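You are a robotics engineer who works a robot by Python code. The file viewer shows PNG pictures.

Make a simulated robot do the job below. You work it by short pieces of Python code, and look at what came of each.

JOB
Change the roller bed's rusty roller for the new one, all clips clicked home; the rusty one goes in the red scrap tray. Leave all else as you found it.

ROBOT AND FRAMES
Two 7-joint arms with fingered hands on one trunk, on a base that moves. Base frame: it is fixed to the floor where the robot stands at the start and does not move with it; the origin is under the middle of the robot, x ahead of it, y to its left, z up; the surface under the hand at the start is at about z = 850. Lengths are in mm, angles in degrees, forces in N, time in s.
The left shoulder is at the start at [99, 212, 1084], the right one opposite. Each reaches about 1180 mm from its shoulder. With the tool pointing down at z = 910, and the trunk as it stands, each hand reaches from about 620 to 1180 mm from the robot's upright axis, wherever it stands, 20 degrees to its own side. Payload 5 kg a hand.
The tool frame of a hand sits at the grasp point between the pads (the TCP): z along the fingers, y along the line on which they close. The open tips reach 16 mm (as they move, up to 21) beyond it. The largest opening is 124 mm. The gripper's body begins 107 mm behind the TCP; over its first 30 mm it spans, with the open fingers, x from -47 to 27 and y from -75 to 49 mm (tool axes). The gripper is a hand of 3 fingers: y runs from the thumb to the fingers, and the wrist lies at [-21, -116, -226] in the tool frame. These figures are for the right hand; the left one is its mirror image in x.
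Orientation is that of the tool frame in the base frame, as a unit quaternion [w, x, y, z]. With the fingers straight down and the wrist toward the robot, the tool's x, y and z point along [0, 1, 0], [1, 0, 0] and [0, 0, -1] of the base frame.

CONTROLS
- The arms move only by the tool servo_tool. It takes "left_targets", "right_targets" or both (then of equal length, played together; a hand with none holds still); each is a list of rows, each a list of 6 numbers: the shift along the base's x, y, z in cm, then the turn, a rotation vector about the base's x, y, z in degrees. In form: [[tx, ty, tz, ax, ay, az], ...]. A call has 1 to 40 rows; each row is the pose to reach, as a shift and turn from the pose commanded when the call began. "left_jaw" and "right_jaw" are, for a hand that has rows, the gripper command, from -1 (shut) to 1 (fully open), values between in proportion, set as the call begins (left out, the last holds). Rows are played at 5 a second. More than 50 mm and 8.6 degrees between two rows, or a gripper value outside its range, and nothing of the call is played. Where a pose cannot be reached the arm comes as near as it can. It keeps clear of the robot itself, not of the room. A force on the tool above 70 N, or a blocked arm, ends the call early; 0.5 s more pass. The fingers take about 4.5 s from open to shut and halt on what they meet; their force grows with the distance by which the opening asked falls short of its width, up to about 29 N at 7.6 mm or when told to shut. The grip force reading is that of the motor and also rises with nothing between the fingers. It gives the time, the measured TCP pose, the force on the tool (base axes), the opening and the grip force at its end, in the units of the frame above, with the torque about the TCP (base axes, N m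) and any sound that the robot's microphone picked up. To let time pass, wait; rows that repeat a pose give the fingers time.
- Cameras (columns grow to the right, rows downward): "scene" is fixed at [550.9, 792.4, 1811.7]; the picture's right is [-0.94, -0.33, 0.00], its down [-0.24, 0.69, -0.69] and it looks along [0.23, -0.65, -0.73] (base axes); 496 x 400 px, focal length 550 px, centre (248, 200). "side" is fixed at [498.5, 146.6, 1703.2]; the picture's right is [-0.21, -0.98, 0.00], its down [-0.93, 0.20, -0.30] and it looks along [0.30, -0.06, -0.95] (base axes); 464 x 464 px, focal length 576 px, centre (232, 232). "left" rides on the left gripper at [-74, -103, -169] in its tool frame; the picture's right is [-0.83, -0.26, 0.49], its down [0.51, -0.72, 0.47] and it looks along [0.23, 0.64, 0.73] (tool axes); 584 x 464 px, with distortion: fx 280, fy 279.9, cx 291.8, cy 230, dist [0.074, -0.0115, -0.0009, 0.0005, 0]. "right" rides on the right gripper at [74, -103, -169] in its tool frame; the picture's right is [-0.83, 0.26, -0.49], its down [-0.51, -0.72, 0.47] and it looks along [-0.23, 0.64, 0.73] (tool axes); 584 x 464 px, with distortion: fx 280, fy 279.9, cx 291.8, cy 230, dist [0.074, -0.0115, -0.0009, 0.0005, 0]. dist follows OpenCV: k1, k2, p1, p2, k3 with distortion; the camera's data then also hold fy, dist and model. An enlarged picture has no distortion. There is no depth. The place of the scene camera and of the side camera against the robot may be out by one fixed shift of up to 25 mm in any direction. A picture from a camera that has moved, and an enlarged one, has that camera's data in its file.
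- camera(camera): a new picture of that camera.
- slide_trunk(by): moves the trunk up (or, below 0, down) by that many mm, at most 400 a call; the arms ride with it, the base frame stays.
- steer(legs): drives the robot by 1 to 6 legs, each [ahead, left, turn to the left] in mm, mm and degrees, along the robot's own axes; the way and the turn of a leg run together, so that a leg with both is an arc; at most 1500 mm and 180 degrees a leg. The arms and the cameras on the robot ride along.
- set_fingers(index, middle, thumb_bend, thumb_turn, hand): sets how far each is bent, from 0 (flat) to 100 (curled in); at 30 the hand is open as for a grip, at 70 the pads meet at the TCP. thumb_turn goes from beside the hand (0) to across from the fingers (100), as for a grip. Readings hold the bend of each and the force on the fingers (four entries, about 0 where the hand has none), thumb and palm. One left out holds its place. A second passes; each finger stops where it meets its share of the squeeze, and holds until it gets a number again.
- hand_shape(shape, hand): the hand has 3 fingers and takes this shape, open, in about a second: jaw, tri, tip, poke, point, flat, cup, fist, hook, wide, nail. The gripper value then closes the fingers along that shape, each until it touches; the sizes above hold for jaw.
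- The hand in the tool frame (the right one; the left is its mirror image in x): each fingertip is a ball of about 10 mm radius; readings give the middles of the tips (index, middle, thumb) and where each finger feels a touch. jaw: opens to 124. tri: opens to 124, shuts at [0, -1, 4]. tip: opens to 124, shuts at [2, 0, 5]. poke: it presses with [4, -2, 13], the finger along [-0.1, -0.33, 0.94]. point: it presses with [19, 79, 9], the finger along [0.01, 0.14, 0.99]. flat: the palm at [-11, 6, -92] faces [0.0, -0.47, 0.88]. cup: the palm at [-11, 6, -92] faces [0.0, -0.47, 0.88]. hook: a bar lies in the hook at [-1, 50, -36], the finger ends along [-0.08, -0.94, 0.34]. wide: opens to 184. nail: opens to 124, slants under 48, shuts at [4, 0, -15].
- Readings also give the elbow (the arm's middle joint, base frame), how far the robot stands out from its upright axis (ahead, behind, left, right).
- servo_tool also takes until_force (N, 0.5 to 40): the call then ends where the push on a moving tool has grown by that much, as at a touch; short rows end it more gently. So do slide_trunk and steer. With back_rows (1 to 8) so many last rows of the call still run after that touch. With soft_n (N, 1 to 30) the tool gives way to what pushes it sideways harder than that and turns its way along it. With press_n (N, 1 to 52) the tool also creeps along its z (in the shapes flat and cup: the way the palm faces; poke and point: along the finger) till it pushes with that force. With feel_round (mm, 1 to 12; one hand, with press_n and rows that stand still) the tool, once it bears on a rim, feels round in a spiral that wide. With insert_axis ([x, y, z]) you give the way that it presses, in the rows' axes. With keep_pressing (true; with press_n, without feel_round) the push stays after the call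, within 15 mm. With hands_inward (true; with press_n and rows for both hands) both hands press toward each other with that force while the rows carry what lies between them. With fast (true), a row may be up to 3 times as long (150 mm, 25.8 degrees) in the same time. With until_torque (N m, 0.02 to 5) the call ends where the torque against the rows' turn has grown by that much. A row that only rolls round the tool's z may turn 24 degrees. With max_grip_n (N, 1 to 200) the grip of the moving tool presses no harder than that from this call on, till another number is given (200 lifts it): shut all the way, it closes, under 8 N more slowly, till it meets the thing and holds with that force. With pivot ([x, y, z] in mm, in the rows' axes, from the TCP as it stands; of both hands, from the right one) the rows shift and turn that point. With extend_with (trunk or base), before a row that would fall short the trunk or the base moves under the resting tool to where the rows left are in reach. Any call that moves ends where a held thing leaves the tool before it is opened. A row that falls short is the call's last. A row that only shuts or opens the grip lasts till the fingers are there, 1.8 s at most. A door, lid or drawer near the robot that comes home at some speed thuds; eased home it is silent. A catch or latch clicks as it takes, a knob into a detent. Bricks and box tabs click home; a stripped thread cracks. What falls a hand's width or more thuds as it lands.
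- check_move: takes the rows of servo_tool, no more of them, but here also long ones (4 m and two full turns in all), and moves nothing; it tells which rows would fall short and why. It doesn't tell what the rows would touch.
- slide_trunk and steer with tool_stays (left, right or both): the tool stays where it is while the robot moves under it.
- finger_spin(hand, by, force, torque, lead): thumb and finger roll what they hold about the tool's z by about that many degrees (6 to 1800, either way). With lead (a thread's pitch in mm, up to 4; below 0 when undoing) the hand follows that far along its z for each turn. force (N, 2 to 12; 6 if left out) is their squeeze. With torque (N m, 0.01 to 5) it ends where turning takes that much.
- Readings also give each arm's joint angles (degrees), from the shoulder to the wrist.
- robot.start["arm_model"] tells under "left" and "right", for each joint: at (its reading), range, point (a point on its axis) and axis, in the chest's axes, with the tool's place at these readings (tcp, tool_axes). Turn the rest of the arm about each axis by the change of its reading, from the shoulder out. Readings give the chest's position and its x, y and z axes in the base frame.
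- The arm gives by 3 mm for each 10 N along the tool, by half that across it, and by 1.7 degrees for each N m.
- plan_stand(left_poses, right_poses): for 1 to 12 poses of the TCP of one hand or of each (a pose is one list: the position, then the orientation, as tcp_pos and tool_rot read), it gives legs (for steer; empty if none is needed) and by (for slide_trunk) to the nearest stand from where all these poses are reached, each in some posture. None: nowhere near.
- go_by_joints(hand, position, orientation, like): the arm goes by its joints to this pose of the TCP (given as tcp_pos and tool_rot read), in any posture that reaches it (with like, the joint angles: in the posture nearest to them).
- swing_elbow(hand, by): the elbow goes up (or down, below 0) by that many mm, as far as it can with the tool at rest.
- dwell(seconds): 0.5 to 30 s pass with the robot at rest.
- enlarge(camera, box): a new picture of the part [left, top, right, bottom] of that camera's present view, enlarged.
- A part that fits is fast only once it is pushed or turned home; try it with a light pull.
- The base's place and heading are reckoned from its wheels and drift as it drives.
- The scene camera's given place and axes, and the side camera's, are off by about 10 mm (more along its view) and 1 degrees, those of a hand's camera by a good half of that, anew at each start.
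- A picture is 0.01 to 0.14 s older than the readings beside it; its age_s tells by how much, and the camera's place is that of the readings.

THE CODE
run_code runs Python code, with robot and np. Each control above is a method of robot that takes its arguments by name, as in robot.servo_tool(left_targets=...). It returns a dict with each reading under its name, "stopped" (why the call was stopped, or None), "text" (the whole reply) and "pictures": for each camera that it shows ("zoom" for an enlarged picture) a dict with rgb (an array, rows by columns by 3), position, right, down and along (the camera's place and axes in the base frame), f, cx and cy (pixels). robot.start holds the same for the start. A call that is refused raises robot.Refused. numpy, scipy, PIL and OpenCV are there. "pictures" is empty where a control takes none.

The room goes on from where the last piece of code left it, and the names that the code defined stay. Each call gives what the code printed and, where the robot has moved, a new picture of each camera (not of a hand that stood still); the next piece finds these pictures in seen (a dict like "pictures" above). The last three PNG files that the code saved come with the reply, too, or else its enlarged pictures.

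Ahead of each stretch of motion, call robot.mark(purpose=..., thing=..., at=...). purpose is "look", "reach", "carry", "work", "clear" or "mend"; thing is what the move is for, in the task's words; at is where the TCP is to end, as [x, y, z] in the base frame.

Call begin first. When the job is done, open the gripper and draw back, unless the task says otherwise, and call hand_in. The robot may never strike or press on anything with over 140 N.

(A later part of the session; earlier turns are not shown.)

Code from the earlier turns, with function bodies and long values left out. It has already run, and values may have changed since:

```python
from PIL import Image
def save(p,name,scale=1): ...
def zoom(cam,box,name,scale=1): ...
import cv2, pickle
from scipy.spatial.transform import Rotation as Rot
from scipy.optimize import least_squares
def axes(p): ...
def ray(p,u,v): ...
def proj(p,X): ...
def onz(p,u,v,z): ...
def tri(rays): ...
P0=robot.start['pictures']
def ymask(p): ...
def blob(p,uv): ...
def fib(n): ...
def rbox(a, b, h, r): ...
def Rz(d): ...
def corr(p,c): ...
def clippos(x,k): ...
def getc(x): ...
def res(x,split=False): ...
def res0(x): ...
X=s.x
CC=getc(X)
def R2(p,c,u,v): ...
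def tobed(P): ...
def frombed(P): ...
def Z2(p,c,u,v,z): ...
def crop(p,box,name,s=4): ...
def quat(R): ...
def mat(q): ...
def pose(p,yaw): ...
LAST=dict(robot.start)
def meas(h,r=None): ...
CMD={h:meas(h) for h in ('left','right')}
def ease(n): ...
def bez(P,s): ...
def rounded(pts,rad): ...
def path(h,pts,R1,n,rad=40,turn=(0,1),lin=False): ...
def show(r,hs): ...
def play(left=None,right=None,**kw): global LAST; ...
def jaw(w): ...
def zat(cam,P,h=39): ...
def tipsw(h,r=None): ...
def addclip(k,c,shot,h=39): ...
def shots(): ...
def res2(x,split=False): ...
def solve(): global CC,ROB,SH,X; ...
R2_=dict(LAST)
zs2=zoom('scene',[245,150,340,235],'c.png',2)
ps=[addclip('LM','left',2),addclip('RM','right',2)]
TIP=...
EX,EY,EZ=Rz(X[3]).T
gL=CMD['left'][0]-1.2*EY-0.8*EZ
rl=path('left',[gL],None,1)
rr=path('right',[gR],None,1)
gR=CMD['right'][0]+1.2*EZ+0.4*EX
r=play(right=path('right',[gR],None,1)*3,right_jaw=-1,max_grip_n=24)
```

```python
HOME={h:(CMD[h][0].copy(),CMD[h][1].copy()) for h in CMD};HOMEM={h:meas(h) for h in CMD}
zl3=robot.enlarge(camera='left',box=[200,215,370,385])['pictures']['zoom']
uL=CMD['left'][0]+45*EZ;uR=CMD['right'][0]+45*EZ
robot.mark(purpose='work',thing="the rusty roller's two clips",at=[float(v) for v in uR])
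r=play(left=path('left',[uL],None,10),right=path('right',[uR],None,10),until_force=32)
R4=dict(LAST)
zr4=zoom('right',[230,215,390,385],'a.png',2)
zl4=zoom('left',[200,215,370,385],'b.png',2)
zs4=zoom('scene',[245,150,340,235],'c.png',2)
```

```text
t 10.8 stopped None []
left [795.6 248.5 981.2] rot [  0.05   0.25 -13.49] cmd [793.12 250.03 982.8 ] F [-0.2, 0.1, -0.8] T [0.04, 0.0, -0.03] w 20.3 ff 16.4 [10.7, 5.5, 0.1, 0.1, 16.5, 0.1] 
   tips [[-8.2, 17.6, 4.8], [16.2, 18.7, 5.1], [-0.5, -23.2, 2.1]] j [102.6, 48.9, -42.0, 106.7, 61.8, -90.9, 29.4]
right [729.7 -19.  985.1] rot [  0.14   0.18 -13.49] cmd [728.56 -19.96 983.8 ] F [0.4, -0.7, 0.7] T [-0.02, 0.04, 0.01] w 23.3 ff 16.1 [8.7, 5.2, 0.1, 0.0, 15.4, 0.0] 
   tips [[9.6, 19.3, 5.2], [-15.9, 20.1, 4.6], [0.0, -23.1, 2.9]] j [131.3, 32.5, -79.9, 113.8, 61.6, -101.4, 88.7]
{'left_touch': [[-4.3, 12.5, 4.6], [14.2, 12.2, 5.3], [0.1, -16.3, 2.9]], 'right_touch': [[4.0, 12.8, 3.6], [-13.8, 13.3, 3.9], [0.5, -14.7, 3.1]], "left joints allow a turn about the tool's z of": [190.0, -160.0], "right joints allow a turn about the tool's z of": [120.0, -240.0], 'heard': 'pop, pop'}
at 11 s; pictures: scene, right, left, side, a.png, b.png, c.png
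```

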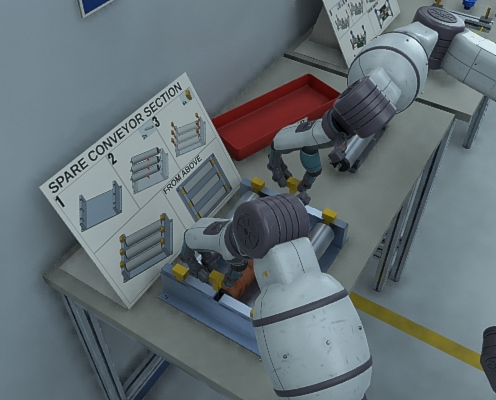

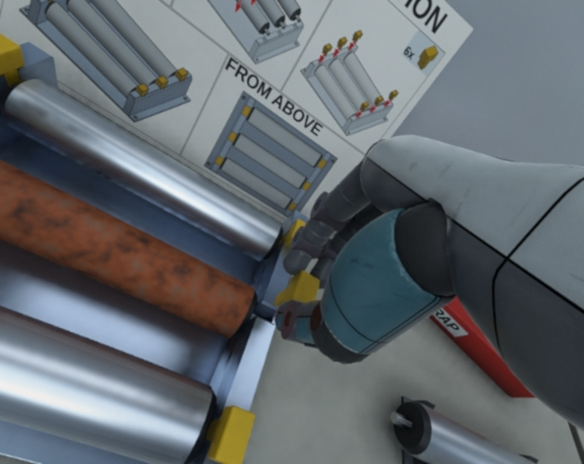

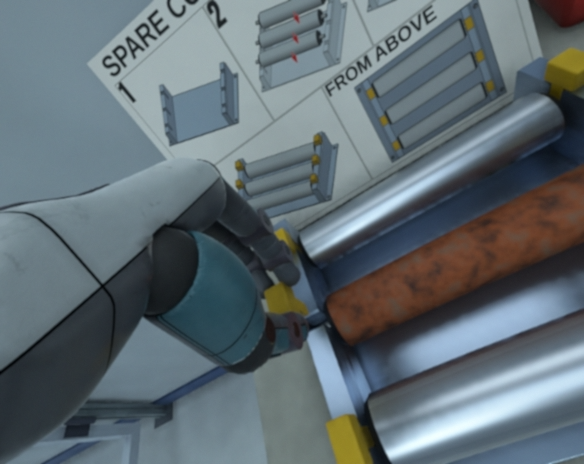

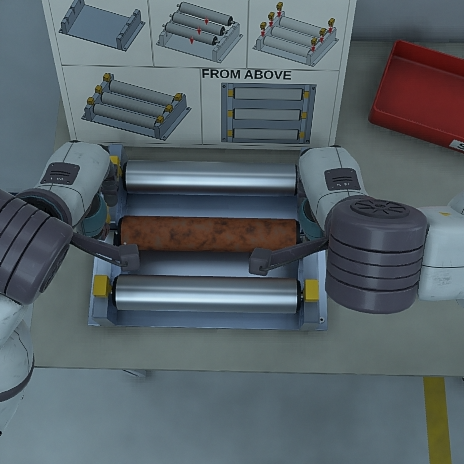

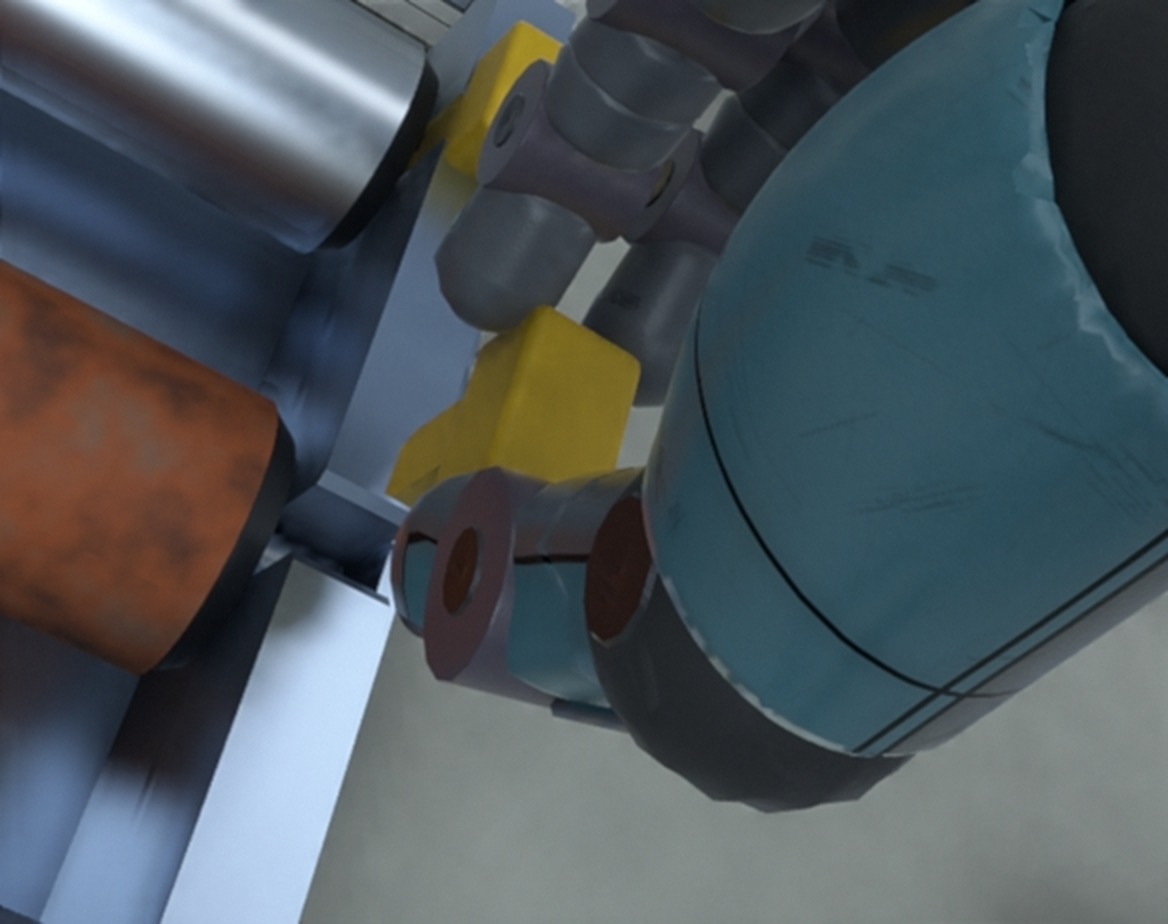

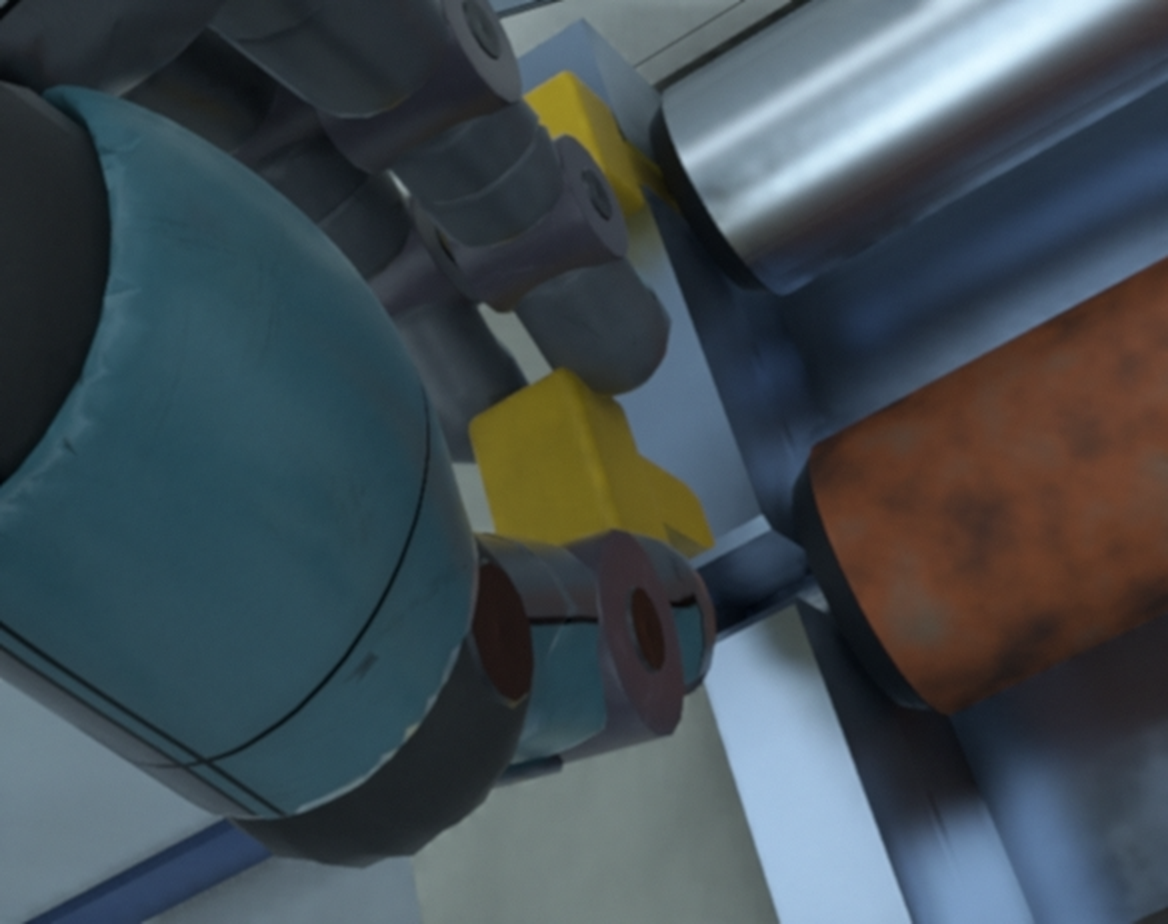

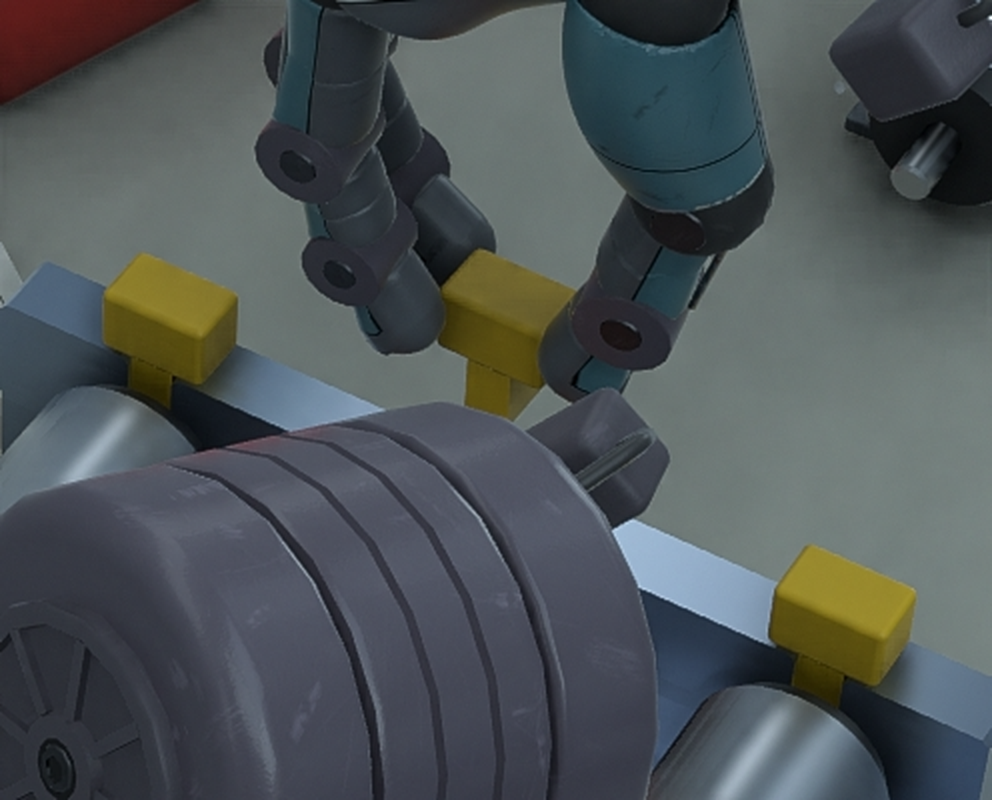

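```python
ps_=corr(P0['side'],CC['side'])
print([tobed(onz(ps_,u,v,850)) for u,v in [(47,195),(27,365),(300,372)]])
pkL=frombed([-10,228,48]);sR=frombed([15,-240,-37])
rl=path('left',[pkL],None,10);rr=path('right',[frombed([15,-240,46]),sR],None,10,rad=55)
c=robot.check_move(left_targets=rl,right_targets=rr);print(c['text'])
if c['text'].startswith('every row'):
    robot.mark(purpose='carry',thing="the two clips (the right one to the table)",at=[float(v) for v in sR])
    r=play(left=rl,right=rr)
    R5=dict(LAST)
    zr5=zat('right',meas('right')[0]-[0,0,15]);save(zr5,'a.png',2)
    zs5=zat('scene',meas('right')[0]-[0,0,15],34);save(zs5,'b.png',2)
    zl5=zoom('left',[200,215,370,385],'c.png',2)
```

```text
[array([ 73.13, 260.  , -89.95]), array([-188.68,  257.52,  -89.95]), array([-189.85, -134.7 ,  -89.95])]
every row is in reach
left fingertips at the last pose, as now bent (base frame): [[820.0, 325.0, 983.0], [827.0, 349.0, 983.0], [782.0, 343.0, 985.0]]
right fingertips at the last pose, as now bent (base frame): [[740.0, -117.0, 899.0], [735.0, -141.0, 899.0], [697.0, -116.0, 901.0]]
t 13.2 stopped None []
left [805.7 337.1 988.5] rot [  0.14   0.18 -13.49] cmd [804.1  339.16 987.95] F [0.9, -0.4, -0.5] T [-0.02, 0.01, -0.01] w 20.3 ff 16.8 [10.6, 5.5, 0.0, 0.0, 16.7, 0.0] 
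   tips [[-8.2, 17.6, 4.8], [16.2, 18.7, 5.1], [-0.5, -23.2, 2.1]] j [100.9, 54.5, -38.4, 101.8, 66.0, -87.9, 20.5]
right [ 719.6 -121.3  904.9] rot [  0.14   0.18 -13.4 ] cmd [ 718.45 -121.62  902.95] F [0.1, 0.1, -0.5] T [0.0, -0.01, -0.02] w 23.5 ff 16.2 [8.6, 6.2, 0.0, 0.0, 15.5, 0.1] 
   tips [[8.5, 17.7, 3.6], [-15.8, 19.6, 3.8], [0.0, -23.1, 2.9]] j [124.3, 46.0, -81.7, 121.5, 55.4, -94.6, 85.2]
{'left_touch': [[-4.3, 10.9, 5.2], [13.7, 12.2, 5.3], [-0.7, -16.0, 2.9]], 'right_touch': [[3.7, 13.0, 3.6], [-14.4, 11.9, 4.5], [0.1, -14.8, 3.4]], "left joints allow a turn about the tool's z of": [170.0, -160.0], "right joints allow a turn about the tool's z of": [90.0, -240.0]}
at 13 s; pictures: scene, right, left, side, a.png, b.png, c.png
```

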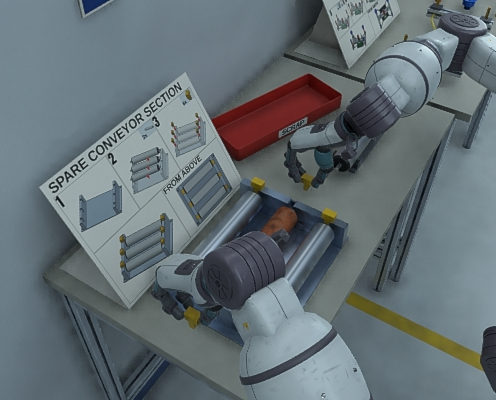

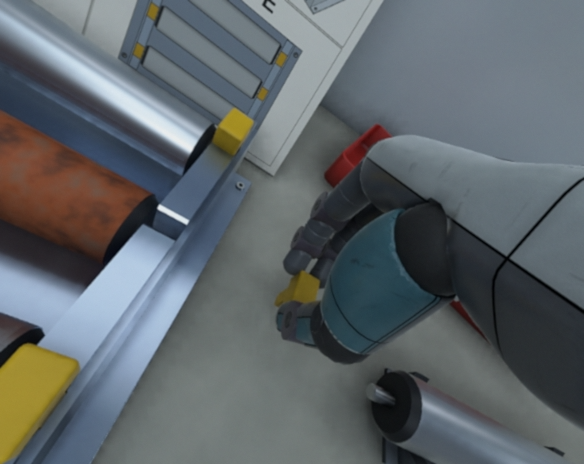

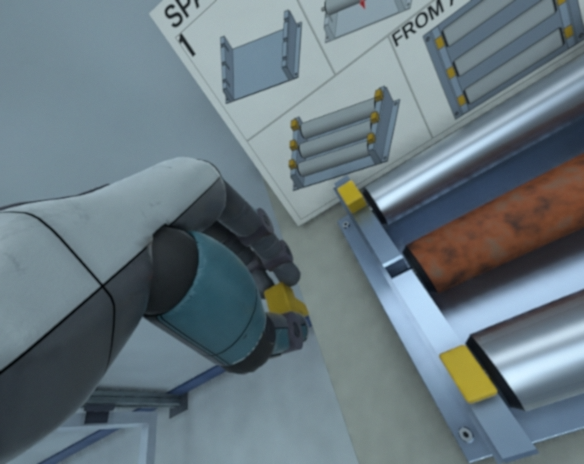

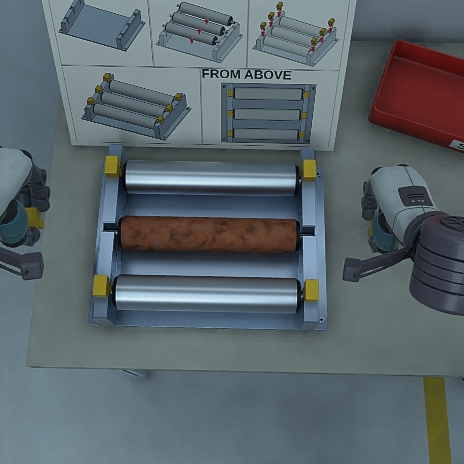

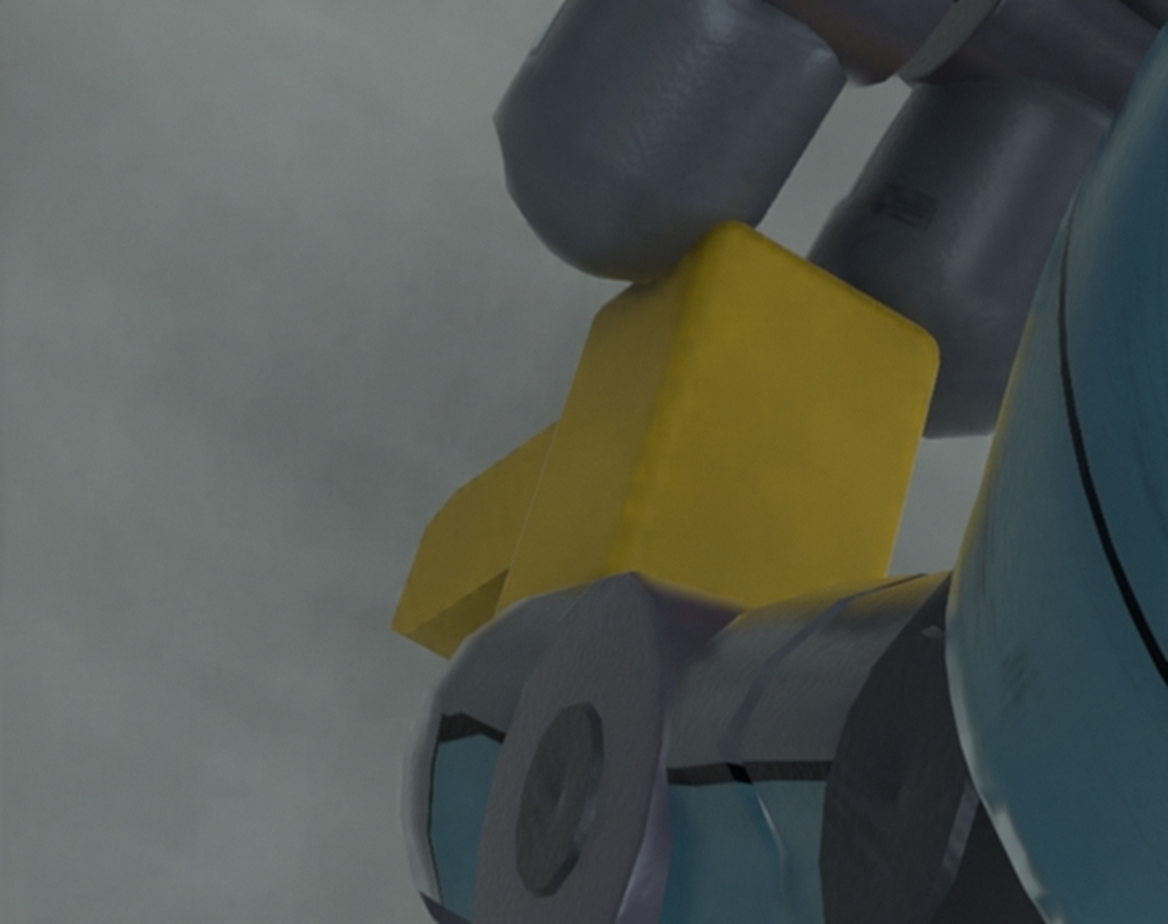

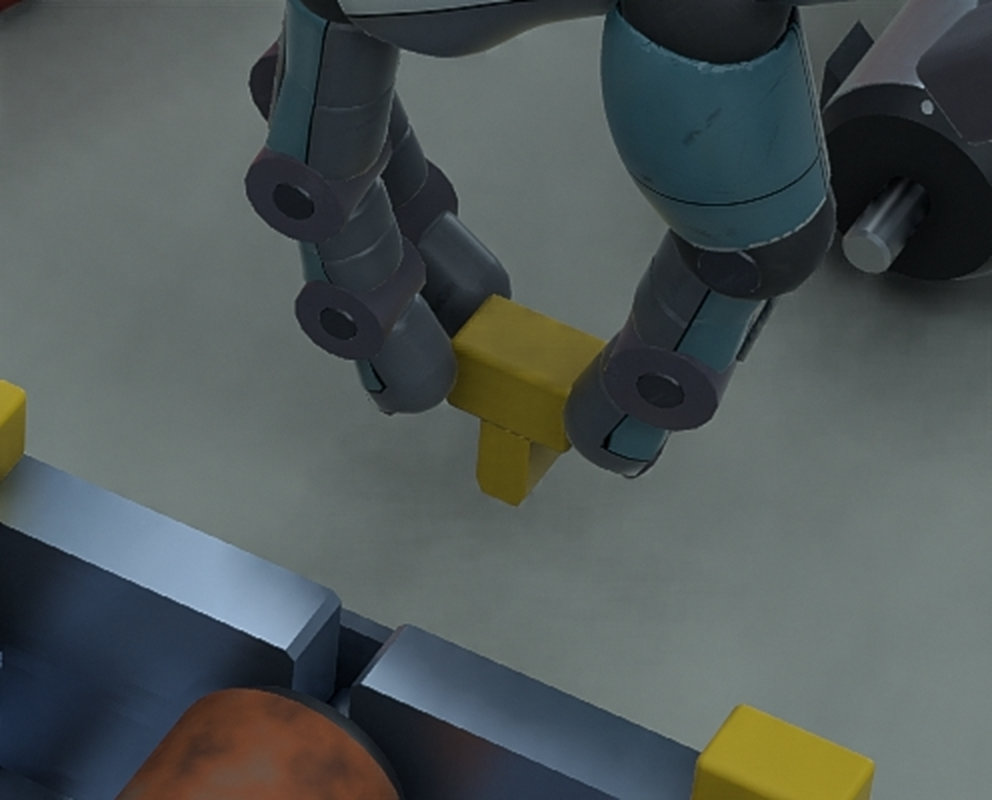

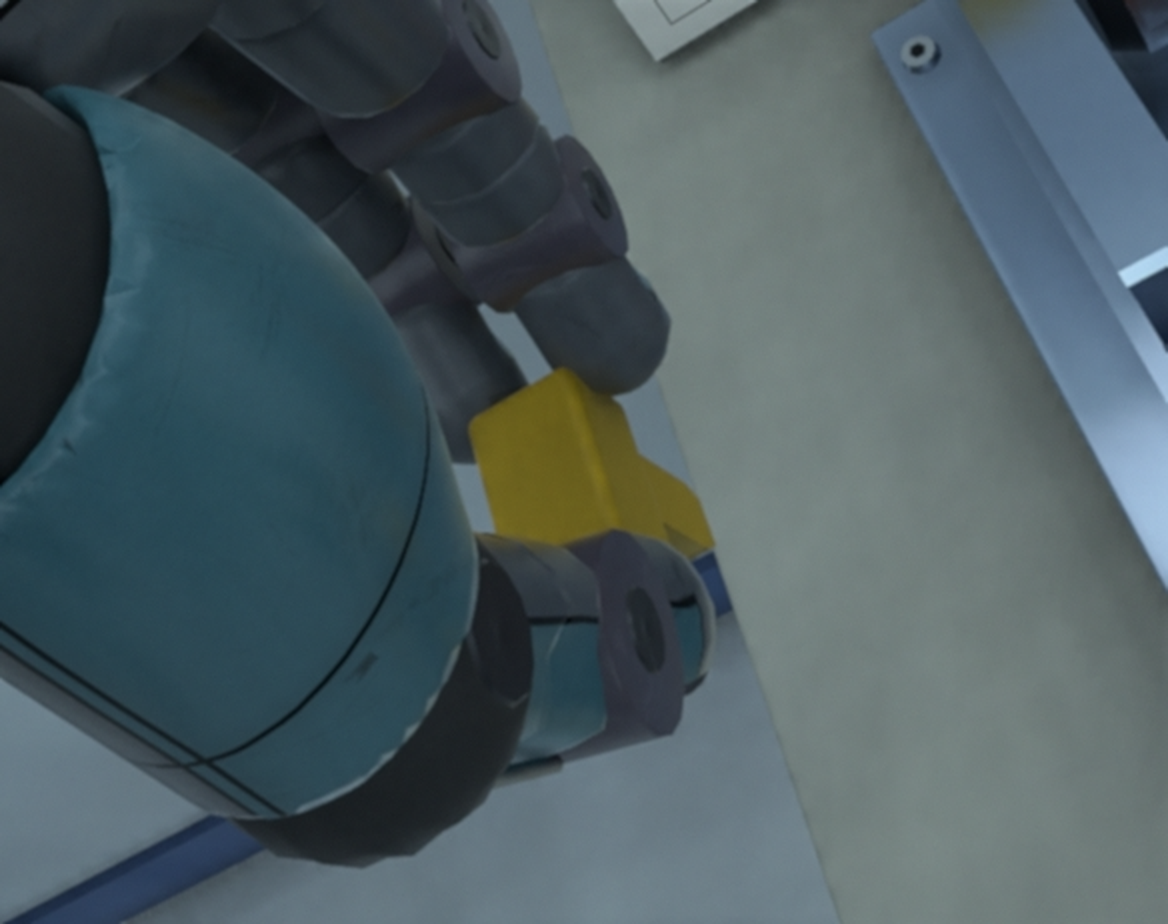

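```python
from scipy.spatial import ConvexHull
HEAD=rbox(28,18.1,19.6,2.3)
def stem(L=38,w=10,wb=7.6,t=17.6,ch=3): return np.array([[sx*a/2,sy*t/2,z] for sx in(1,-1) for sy in(1,-1) for a,z in((w,-19),(w,-L+ch),(wb,-L))])
def sd(uv,pts):
    E=ConvexHull(uv).equations;return (pts@E[:,:2].T+E[:,2]).max(1)
def fitclip(views,P,yaw=None,free=False,st=None,name='a.png',upright=False):
    yaw=X[3] if yaw is None else yaw;st=STEM if st is None else st
    V=[(corr(p,CC[c]),c) for p,c in views];cts=[blob(q,proj(q,P-[0,0,10])[0])[::2] for q,c in V]
    def model(x,i):
        R=Rz(yaw)@Rot.from_rotvec(x[3:6],degrees=True).as_matrix();t=x[:3]+x[9+3*i:12+3*i]
        return [proj(V[i][0],B@R.T+t) for B in (HEAD,stem(*x[6:9]))]
    def f(x,sc):
        e=np.concatenate([np.minimum(*[sd(uv,ct) for uv in model(x,i)])+.5 for i,ct in enumerate(cts)])
        e=np.where(e<0,e/np.sqrt(sc**2+e**2)*sc,np.sqrt(2*(np.sqrt(1+e**2)-1)))*.4
        return np.r_[e,(x[:3]-P)/8,x[3:6]/np.array([.05,.05,8] if upright else 8),(x[6:9]-st)/(3 if free else .01),x[9:]/.7]
    x=np.r_[P,0,0,0,st,np.zeros(3*len(V))]
    for sc in (8,3,1.2): x=least_squares(f,x,args=(sc,),max_nfev=40).x
    ims=[]
    for i,(q,c) in enumerate(V):
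        im=np.ascontiguousarray(q['rgb']).astype('uint8').copy()
        for uv in model(x,i): cv2.polylines(im,[np.int32(uv[ConvexHull(uv).vertices]*16)],True,(255,0,255),1,cv2.LINE_AA,4)
        T=np.zeros((464,584,3),'uint8');T[:im.shape[0],:im.shape[1]]=im;ims.append(T)
    if name: Image.fromarray(np.hstack(ims)).save(name)
    print('top',x[:3],'bed',tobed(x[:3]),'tilt',x[3:6],'stem',x[6:9],'off',x[9:]);return x
STEM=np.array([38,10,7.6])
t,R=meas('right')
xr=fitclip([(zr5,'right'),(zs5,'scene')],t+R@[-4.5,-1,-2],free=True);print(R.T@(xr[:3]+xr[9:12]-t))
t,R=meas('left')
zl5b=zat('left',t-[0,0,15]);zs5l=zat('scene',t-[0,0,15],34)
xl=fitclip([(zl5b,'left'),(zs5l,'scene')],t+R@[4.5,-1.5,-2],free=True,name='b.png');print(R.T@(xl[:3]+xl[9:12]-t))
zsl=zat('side',clippos(X,'LM')-[0,0,30]);zsr=zat('side',clippos(X,'RM')-[0,0,30])
Image.fromarray(np.hstack([zsl['rgb'],zsr['rgb']]).astype('uint8')).resize((1856,928),Image.LANCZOS).save('c.png')
zlslot=zat('left',clippos(X,'LM')-[0,0,30],50);zrslot=zat('right',clippos(X,'RM')-[0,0,30],60)
```

```text
top [ 719.72 -130.47  904.79] bed [  18.31 -248.31  -35.16] tilt [5.3  7.78 4.61] stem [36.79 10.74  6.66] off [-0.19 -0.08 -0.05  0.21  0.04  0.03]
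[-9.02  2.07  0.13]
top [804.53 342.04 988.9 ] bed [-10.26 230.9   48.95] tilt [-0.53  1.74 -1.22] stem [36.61 10.63  7.52] off [ 0.29  0.07  0.04 -0.3  -0.07 -0.05]
[ 4.67 -2.02 -0.43]
at 13 s; pictures: a.png, b.png, c.png
```

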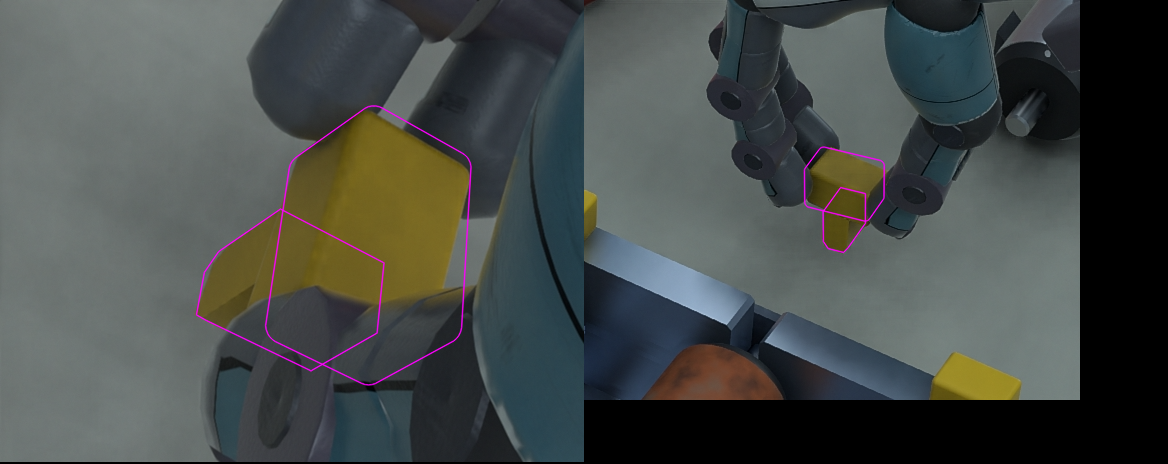

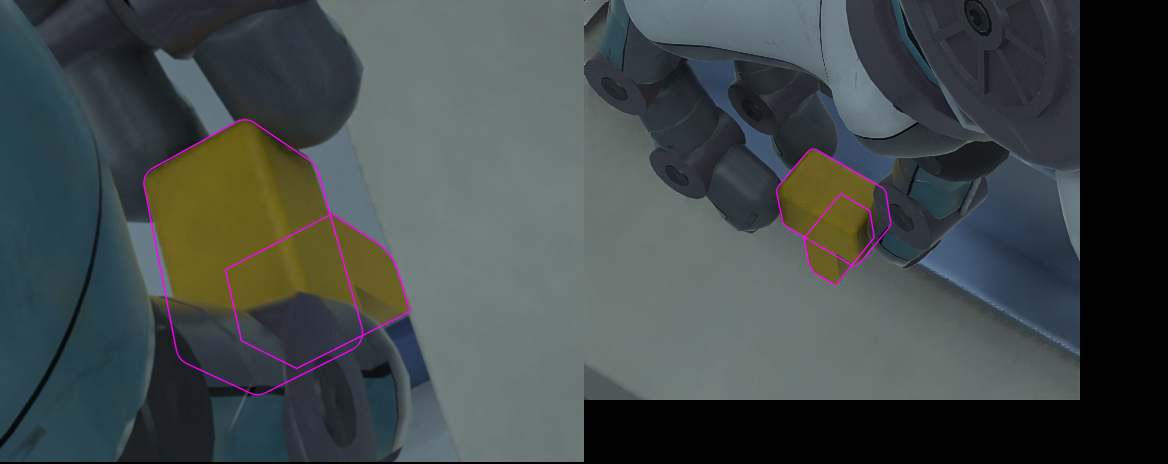

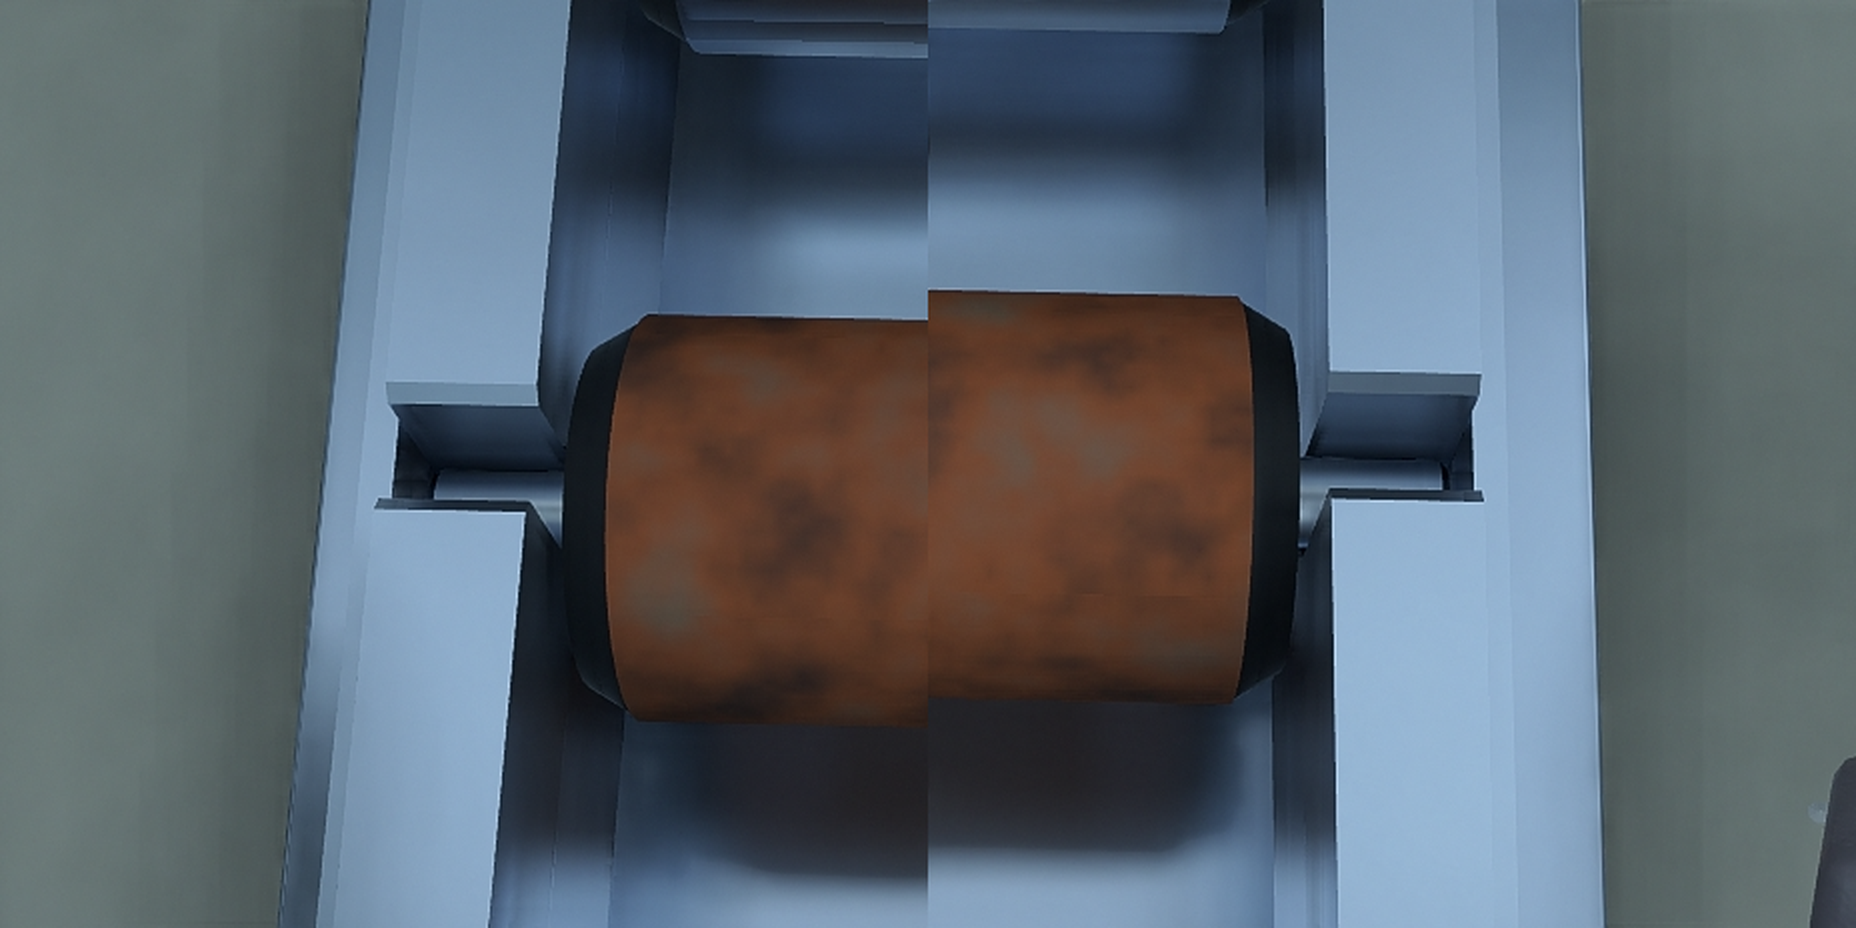

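```python
def blob2(p,uv):
    y,im=ymask(p)
    m=((y>25)&(im[...,1]>0.70*im[...,0])&(y>0.42*im[...,1])).astype('uint8')
    m=cv2.morphologyEx(m,cv2.MORPH_OPEN,cv2.getStructuringElement(cv2.MORPH_ELLIPSE,(5,5)))
    n,lab,st,cen=cv2.connectedComponentsWithStats(m)
    i=min([i for i in range(1,n) if st[i,4]>400],key=lambda i:np.hypot(*(cen[i]-uv)))
    return max(cv2.findContours((lab==i).astype('uint8'),cv2.RETR_EXTERNAL,cv2.CHAIN_APPROX_NONE)[0],key=len)[:,0].astype(float)
def fitclip(views,P,yaw=None,free=False,st=None,name='a.png',upright=False):
    yaw=X[3] if yaw is None else yaw;st=STEM if st is None else st
    V=[(corr(p,CC[c]),c) for p,c in views];cts=[blob2(q,proj(q,P-[0,0,10])[0])[::2] for q,c in V]
    def model(x,i):
        R=Rz(yaw)@Rot.from_rotvec(x[3:6],degrees=True).as_matrix();t=x[:3]+x[9+3*i:12+3*i]
        return [proj(V[i][0],B@R.T+t) for B in (HEAD,stem(*x[6:9]))]
    def f(x,sc):
        e=np.concatenate([np.minimum(*[sd(uv,ct) for uv in model(x,i)])+.7 for i,ct in enumerate(cts)])
        e=e/np.sqrt(sc**2+e**2)*sc*.5
        return np.r_[e,(x[:3]-P)/8,x[3:6]/np.array([.02,.02,8] if upright else (.02 if sc>5 else 5)),(x[6:9]-st)/(3 if free and sc<2 else .01),x[9:]/.7]
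    x=np.r_[P,0,0,0,st,np.zeros(3*len(V))]
    for sc in (20,7,3,1.2): x=least_squares(f,x,args=(sc,),max_nfev=40).x
    ims=[]
    for i,(q,c) in enumerate(V):
        im=np.ascontiguousarray(q['rgb']).astype('uint8').copy()
        for uv in model(x,i): cv2.polylines(im,[np.int32(uv[ConvexHull(uv).vertices]*16)],True,(255,0,255),1,cv2.LINE_AA,4)
        T=np.zeros((464,584,3),'uint8');T[:im.shape[0],:im.shape[1]]=im;ims.append(T)
    if name: Image.fromarray(np.hstack(ims)).save(name)
    print('top',x[:3],'bed',tobed(x[:3]),'tilt',x[3:6],'stem',x[6:9],'off',x[9:]);return x
STEM=np.array([36.6,10.6,7.5])
t,R=meas('right')
xr=fitclip([(zr5,'right'),(zs5,'scene')],t+R@[-5,-1,-1],free=True);print(R.T@(xr[:3]+xr[9:12]-t))
t,R=meas('left')
xl=fitclip([(zl5b,'left'),(zs5l,'scene')],t+R@[4.5,-1.5,-1],free=True,name=None);print(R.T@(xl[:3]+xl[9:12]-t))
```

```text
top [ 717.29 -127.23  904.93] bed [  15.19 -245.73  -35.02] tilt [-1.48  0.6  -1.59] stem [38.33  9.95  8.49] off [ 0.01  0.02  0.03 -0.02 -0.03 -0.03]
[-6.28 -0.87 -0.07]
top [804.51 341.16 988.32] bed [-10.08 230.04  48.36] tilt [1.24 1.09 2.12] stem [36.46  9.77  8.06] off [ 0.26  0.21  0.08 -0.27 -0.22 -0.09]
[ 3.93 -1.9   0.12]
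at 13 s; pictures: a.png
```

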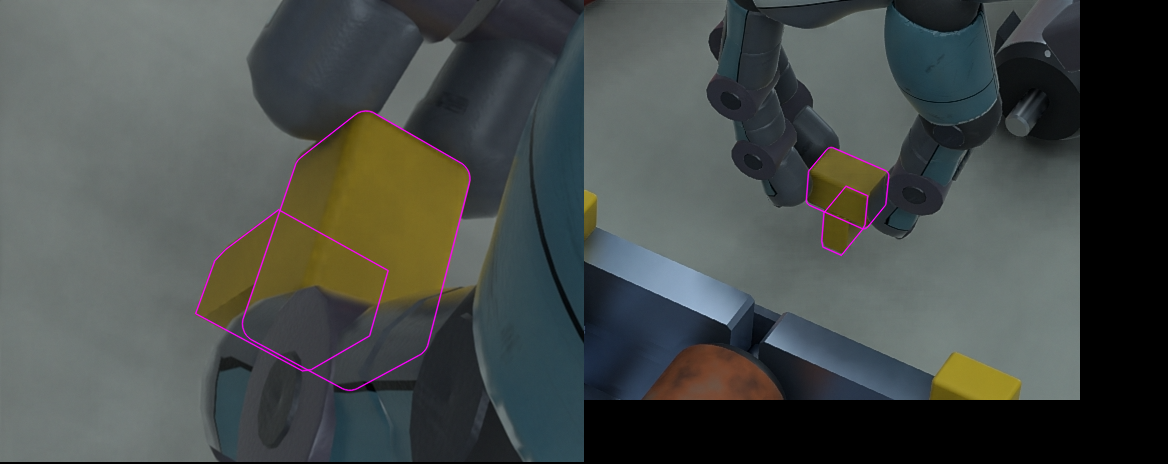

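```python
STEM=np.array([37.5,10,8.2])
robot.mark(purpose='carry',thing="the right clip, onto the table",at=[float(v) for v in CMD['right'][0]-[0,0,17]])
pre=CMD['right']
rows=[[0,0,-z/10,0,0,0] for z in (3,7.5,11,13,14.2,15.2,16.2,17.2,18.2,19.2,20.2,21.2)]
r=play(right=rows,until_force=2)
zs6=zat('scene',meas('right')[0]-[0,0,15],34);save(zs6,'b.png',2)
```

```text
t 16.2 stopped stopped in row 12 (right hand): the force on the tool changed by as much as was asked; the commanded pose now lies on the row's line, as far along as the tool got []
right [ 719.3 -121.1  886.5] rot [  0.14   0.18 -13.4 ] cmd [ 719.3 -121.1  886.5] F [-0.7, 0.0, 0.3] T [-0.02, 0.02, -0.01] w 23.7 ff 16.6 [8.5, 6.5, 0.1, 0.0, 15.0, 0.1] 
   tips [[8.5, 17.7, 3.6], [-14.4, 19.3, 3.5], [0.0, -23.1, 2.9]] j [123.5, 46.1, -83.1, 121.6, 53.9, -93.4, 86.0]
{'left_touch': [[-3.5, 11.7, 5.1], [14.3, 12.0, 4.9], [-0.2, -16.2, 2.5]], 'right_touch': [[5.2, 12.6, 3.9], [-12.6, 11.8, 3.9], [0.1, -15.0, 2.9]], "right joints allow a turn about the tool's z of": [90.0, -240.0], 'stopped in row 12 (right hand)': "the force on the tool changed by as much as was asked; the commanded pose now lies on the row's line, as far along as the tool got"}
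at 16 s; pictures: scene, right, side, b.png
```

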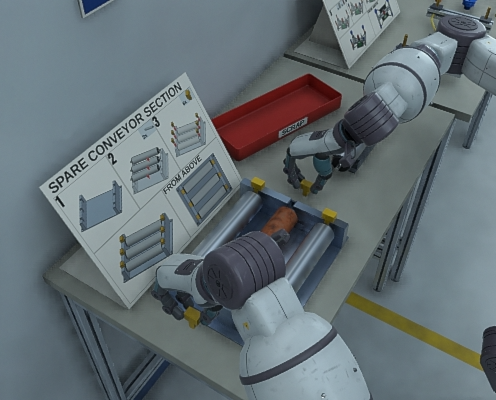

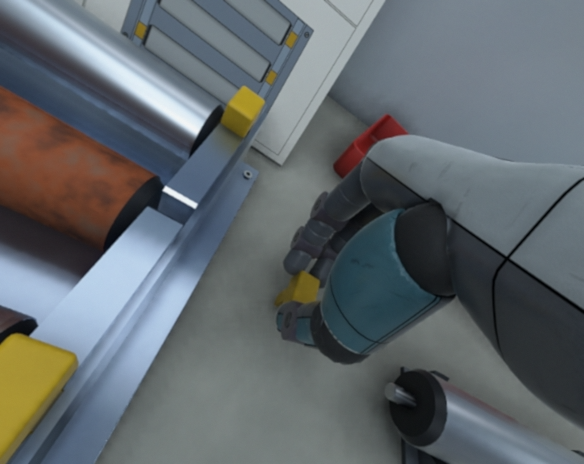

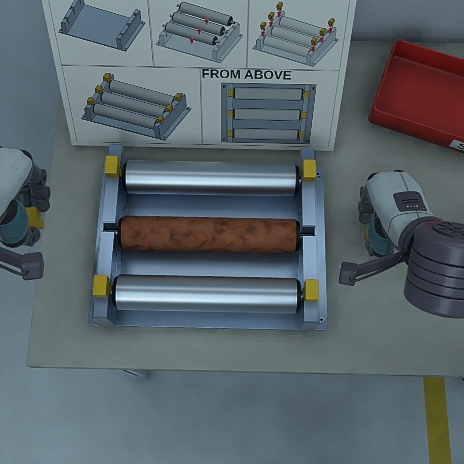

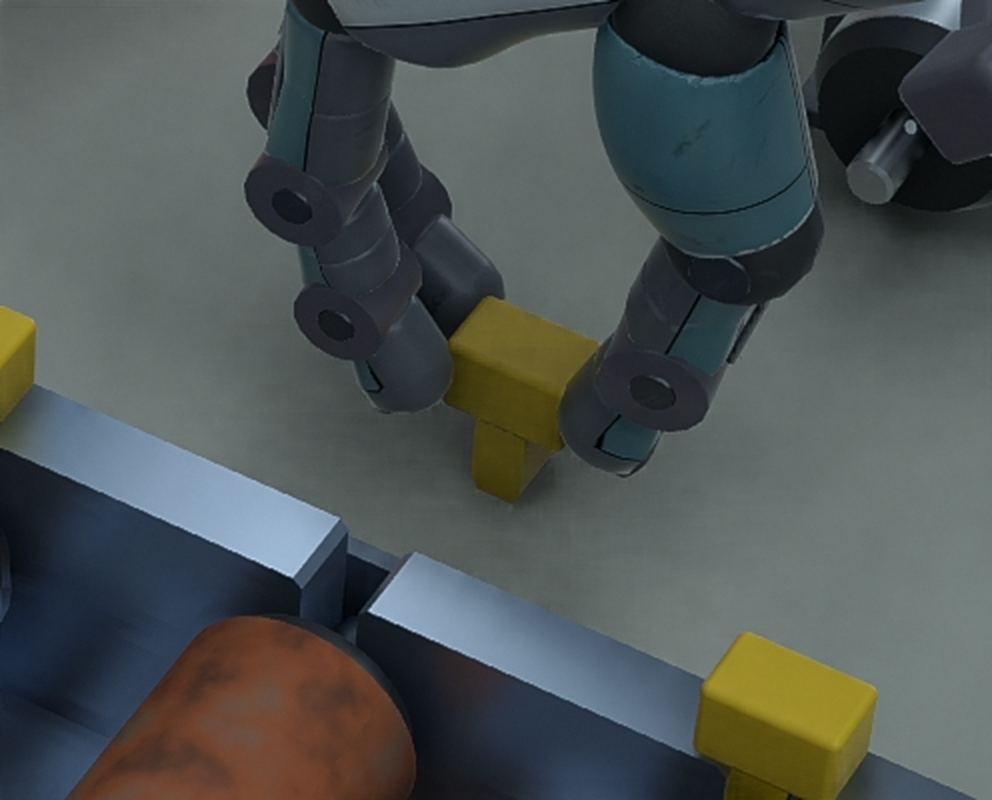

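```python
PARK=meas('right')
robot.mark(purpose='clear',thing="the right clip",at=[float(v) for v in CMD['right'][0]])
r=play(right=[[0]*6],right_jaw=jaw(46))
zs6=zat('scene',meas('right')[0]-[0,0,15],34);save(zs6,'b.png',2)
zr6=zat('right',meas('right')[0]-[0,0,15]);save(zr6,'a.png',2);R6=dict(LAST)
```

```text
t 17.6 stopped None []
right [ 719.3 -121.   886.3] rot [  0.14   0.18 -13.4 ] cmd [ 719.3 -121.1  886.5] F [-0.1, -0.1, 0.4] T [-0.02, 0.0, 0.03] w 46.9 ff 0.0 [0.0, 0.0, 0.1, 0.0, 0.1, 0.1] 
   tips [[8.3, 32.2, 4.7], [-15.5, 32.0, 4.1], [-0.1, -33.9, 2.8]] j [123.5, 46.1, -83.1, 121.6, 53.9, -93.4, 86.0]
{'left_mean force': [0.25, -0.15, -0.17], 'left_touch': [[-4.5, 11.8, 5.4], [13.0, 11.0, 4.9], [-0.2, -15.4, 3.1]], 'right_mean force': [-0.03, 0.15, 0.43], "right joints allow a turn about the tool's z of": [90.0, -240.0]}
at 18 s; pictures: scene, right, side, b.png, a.png
```

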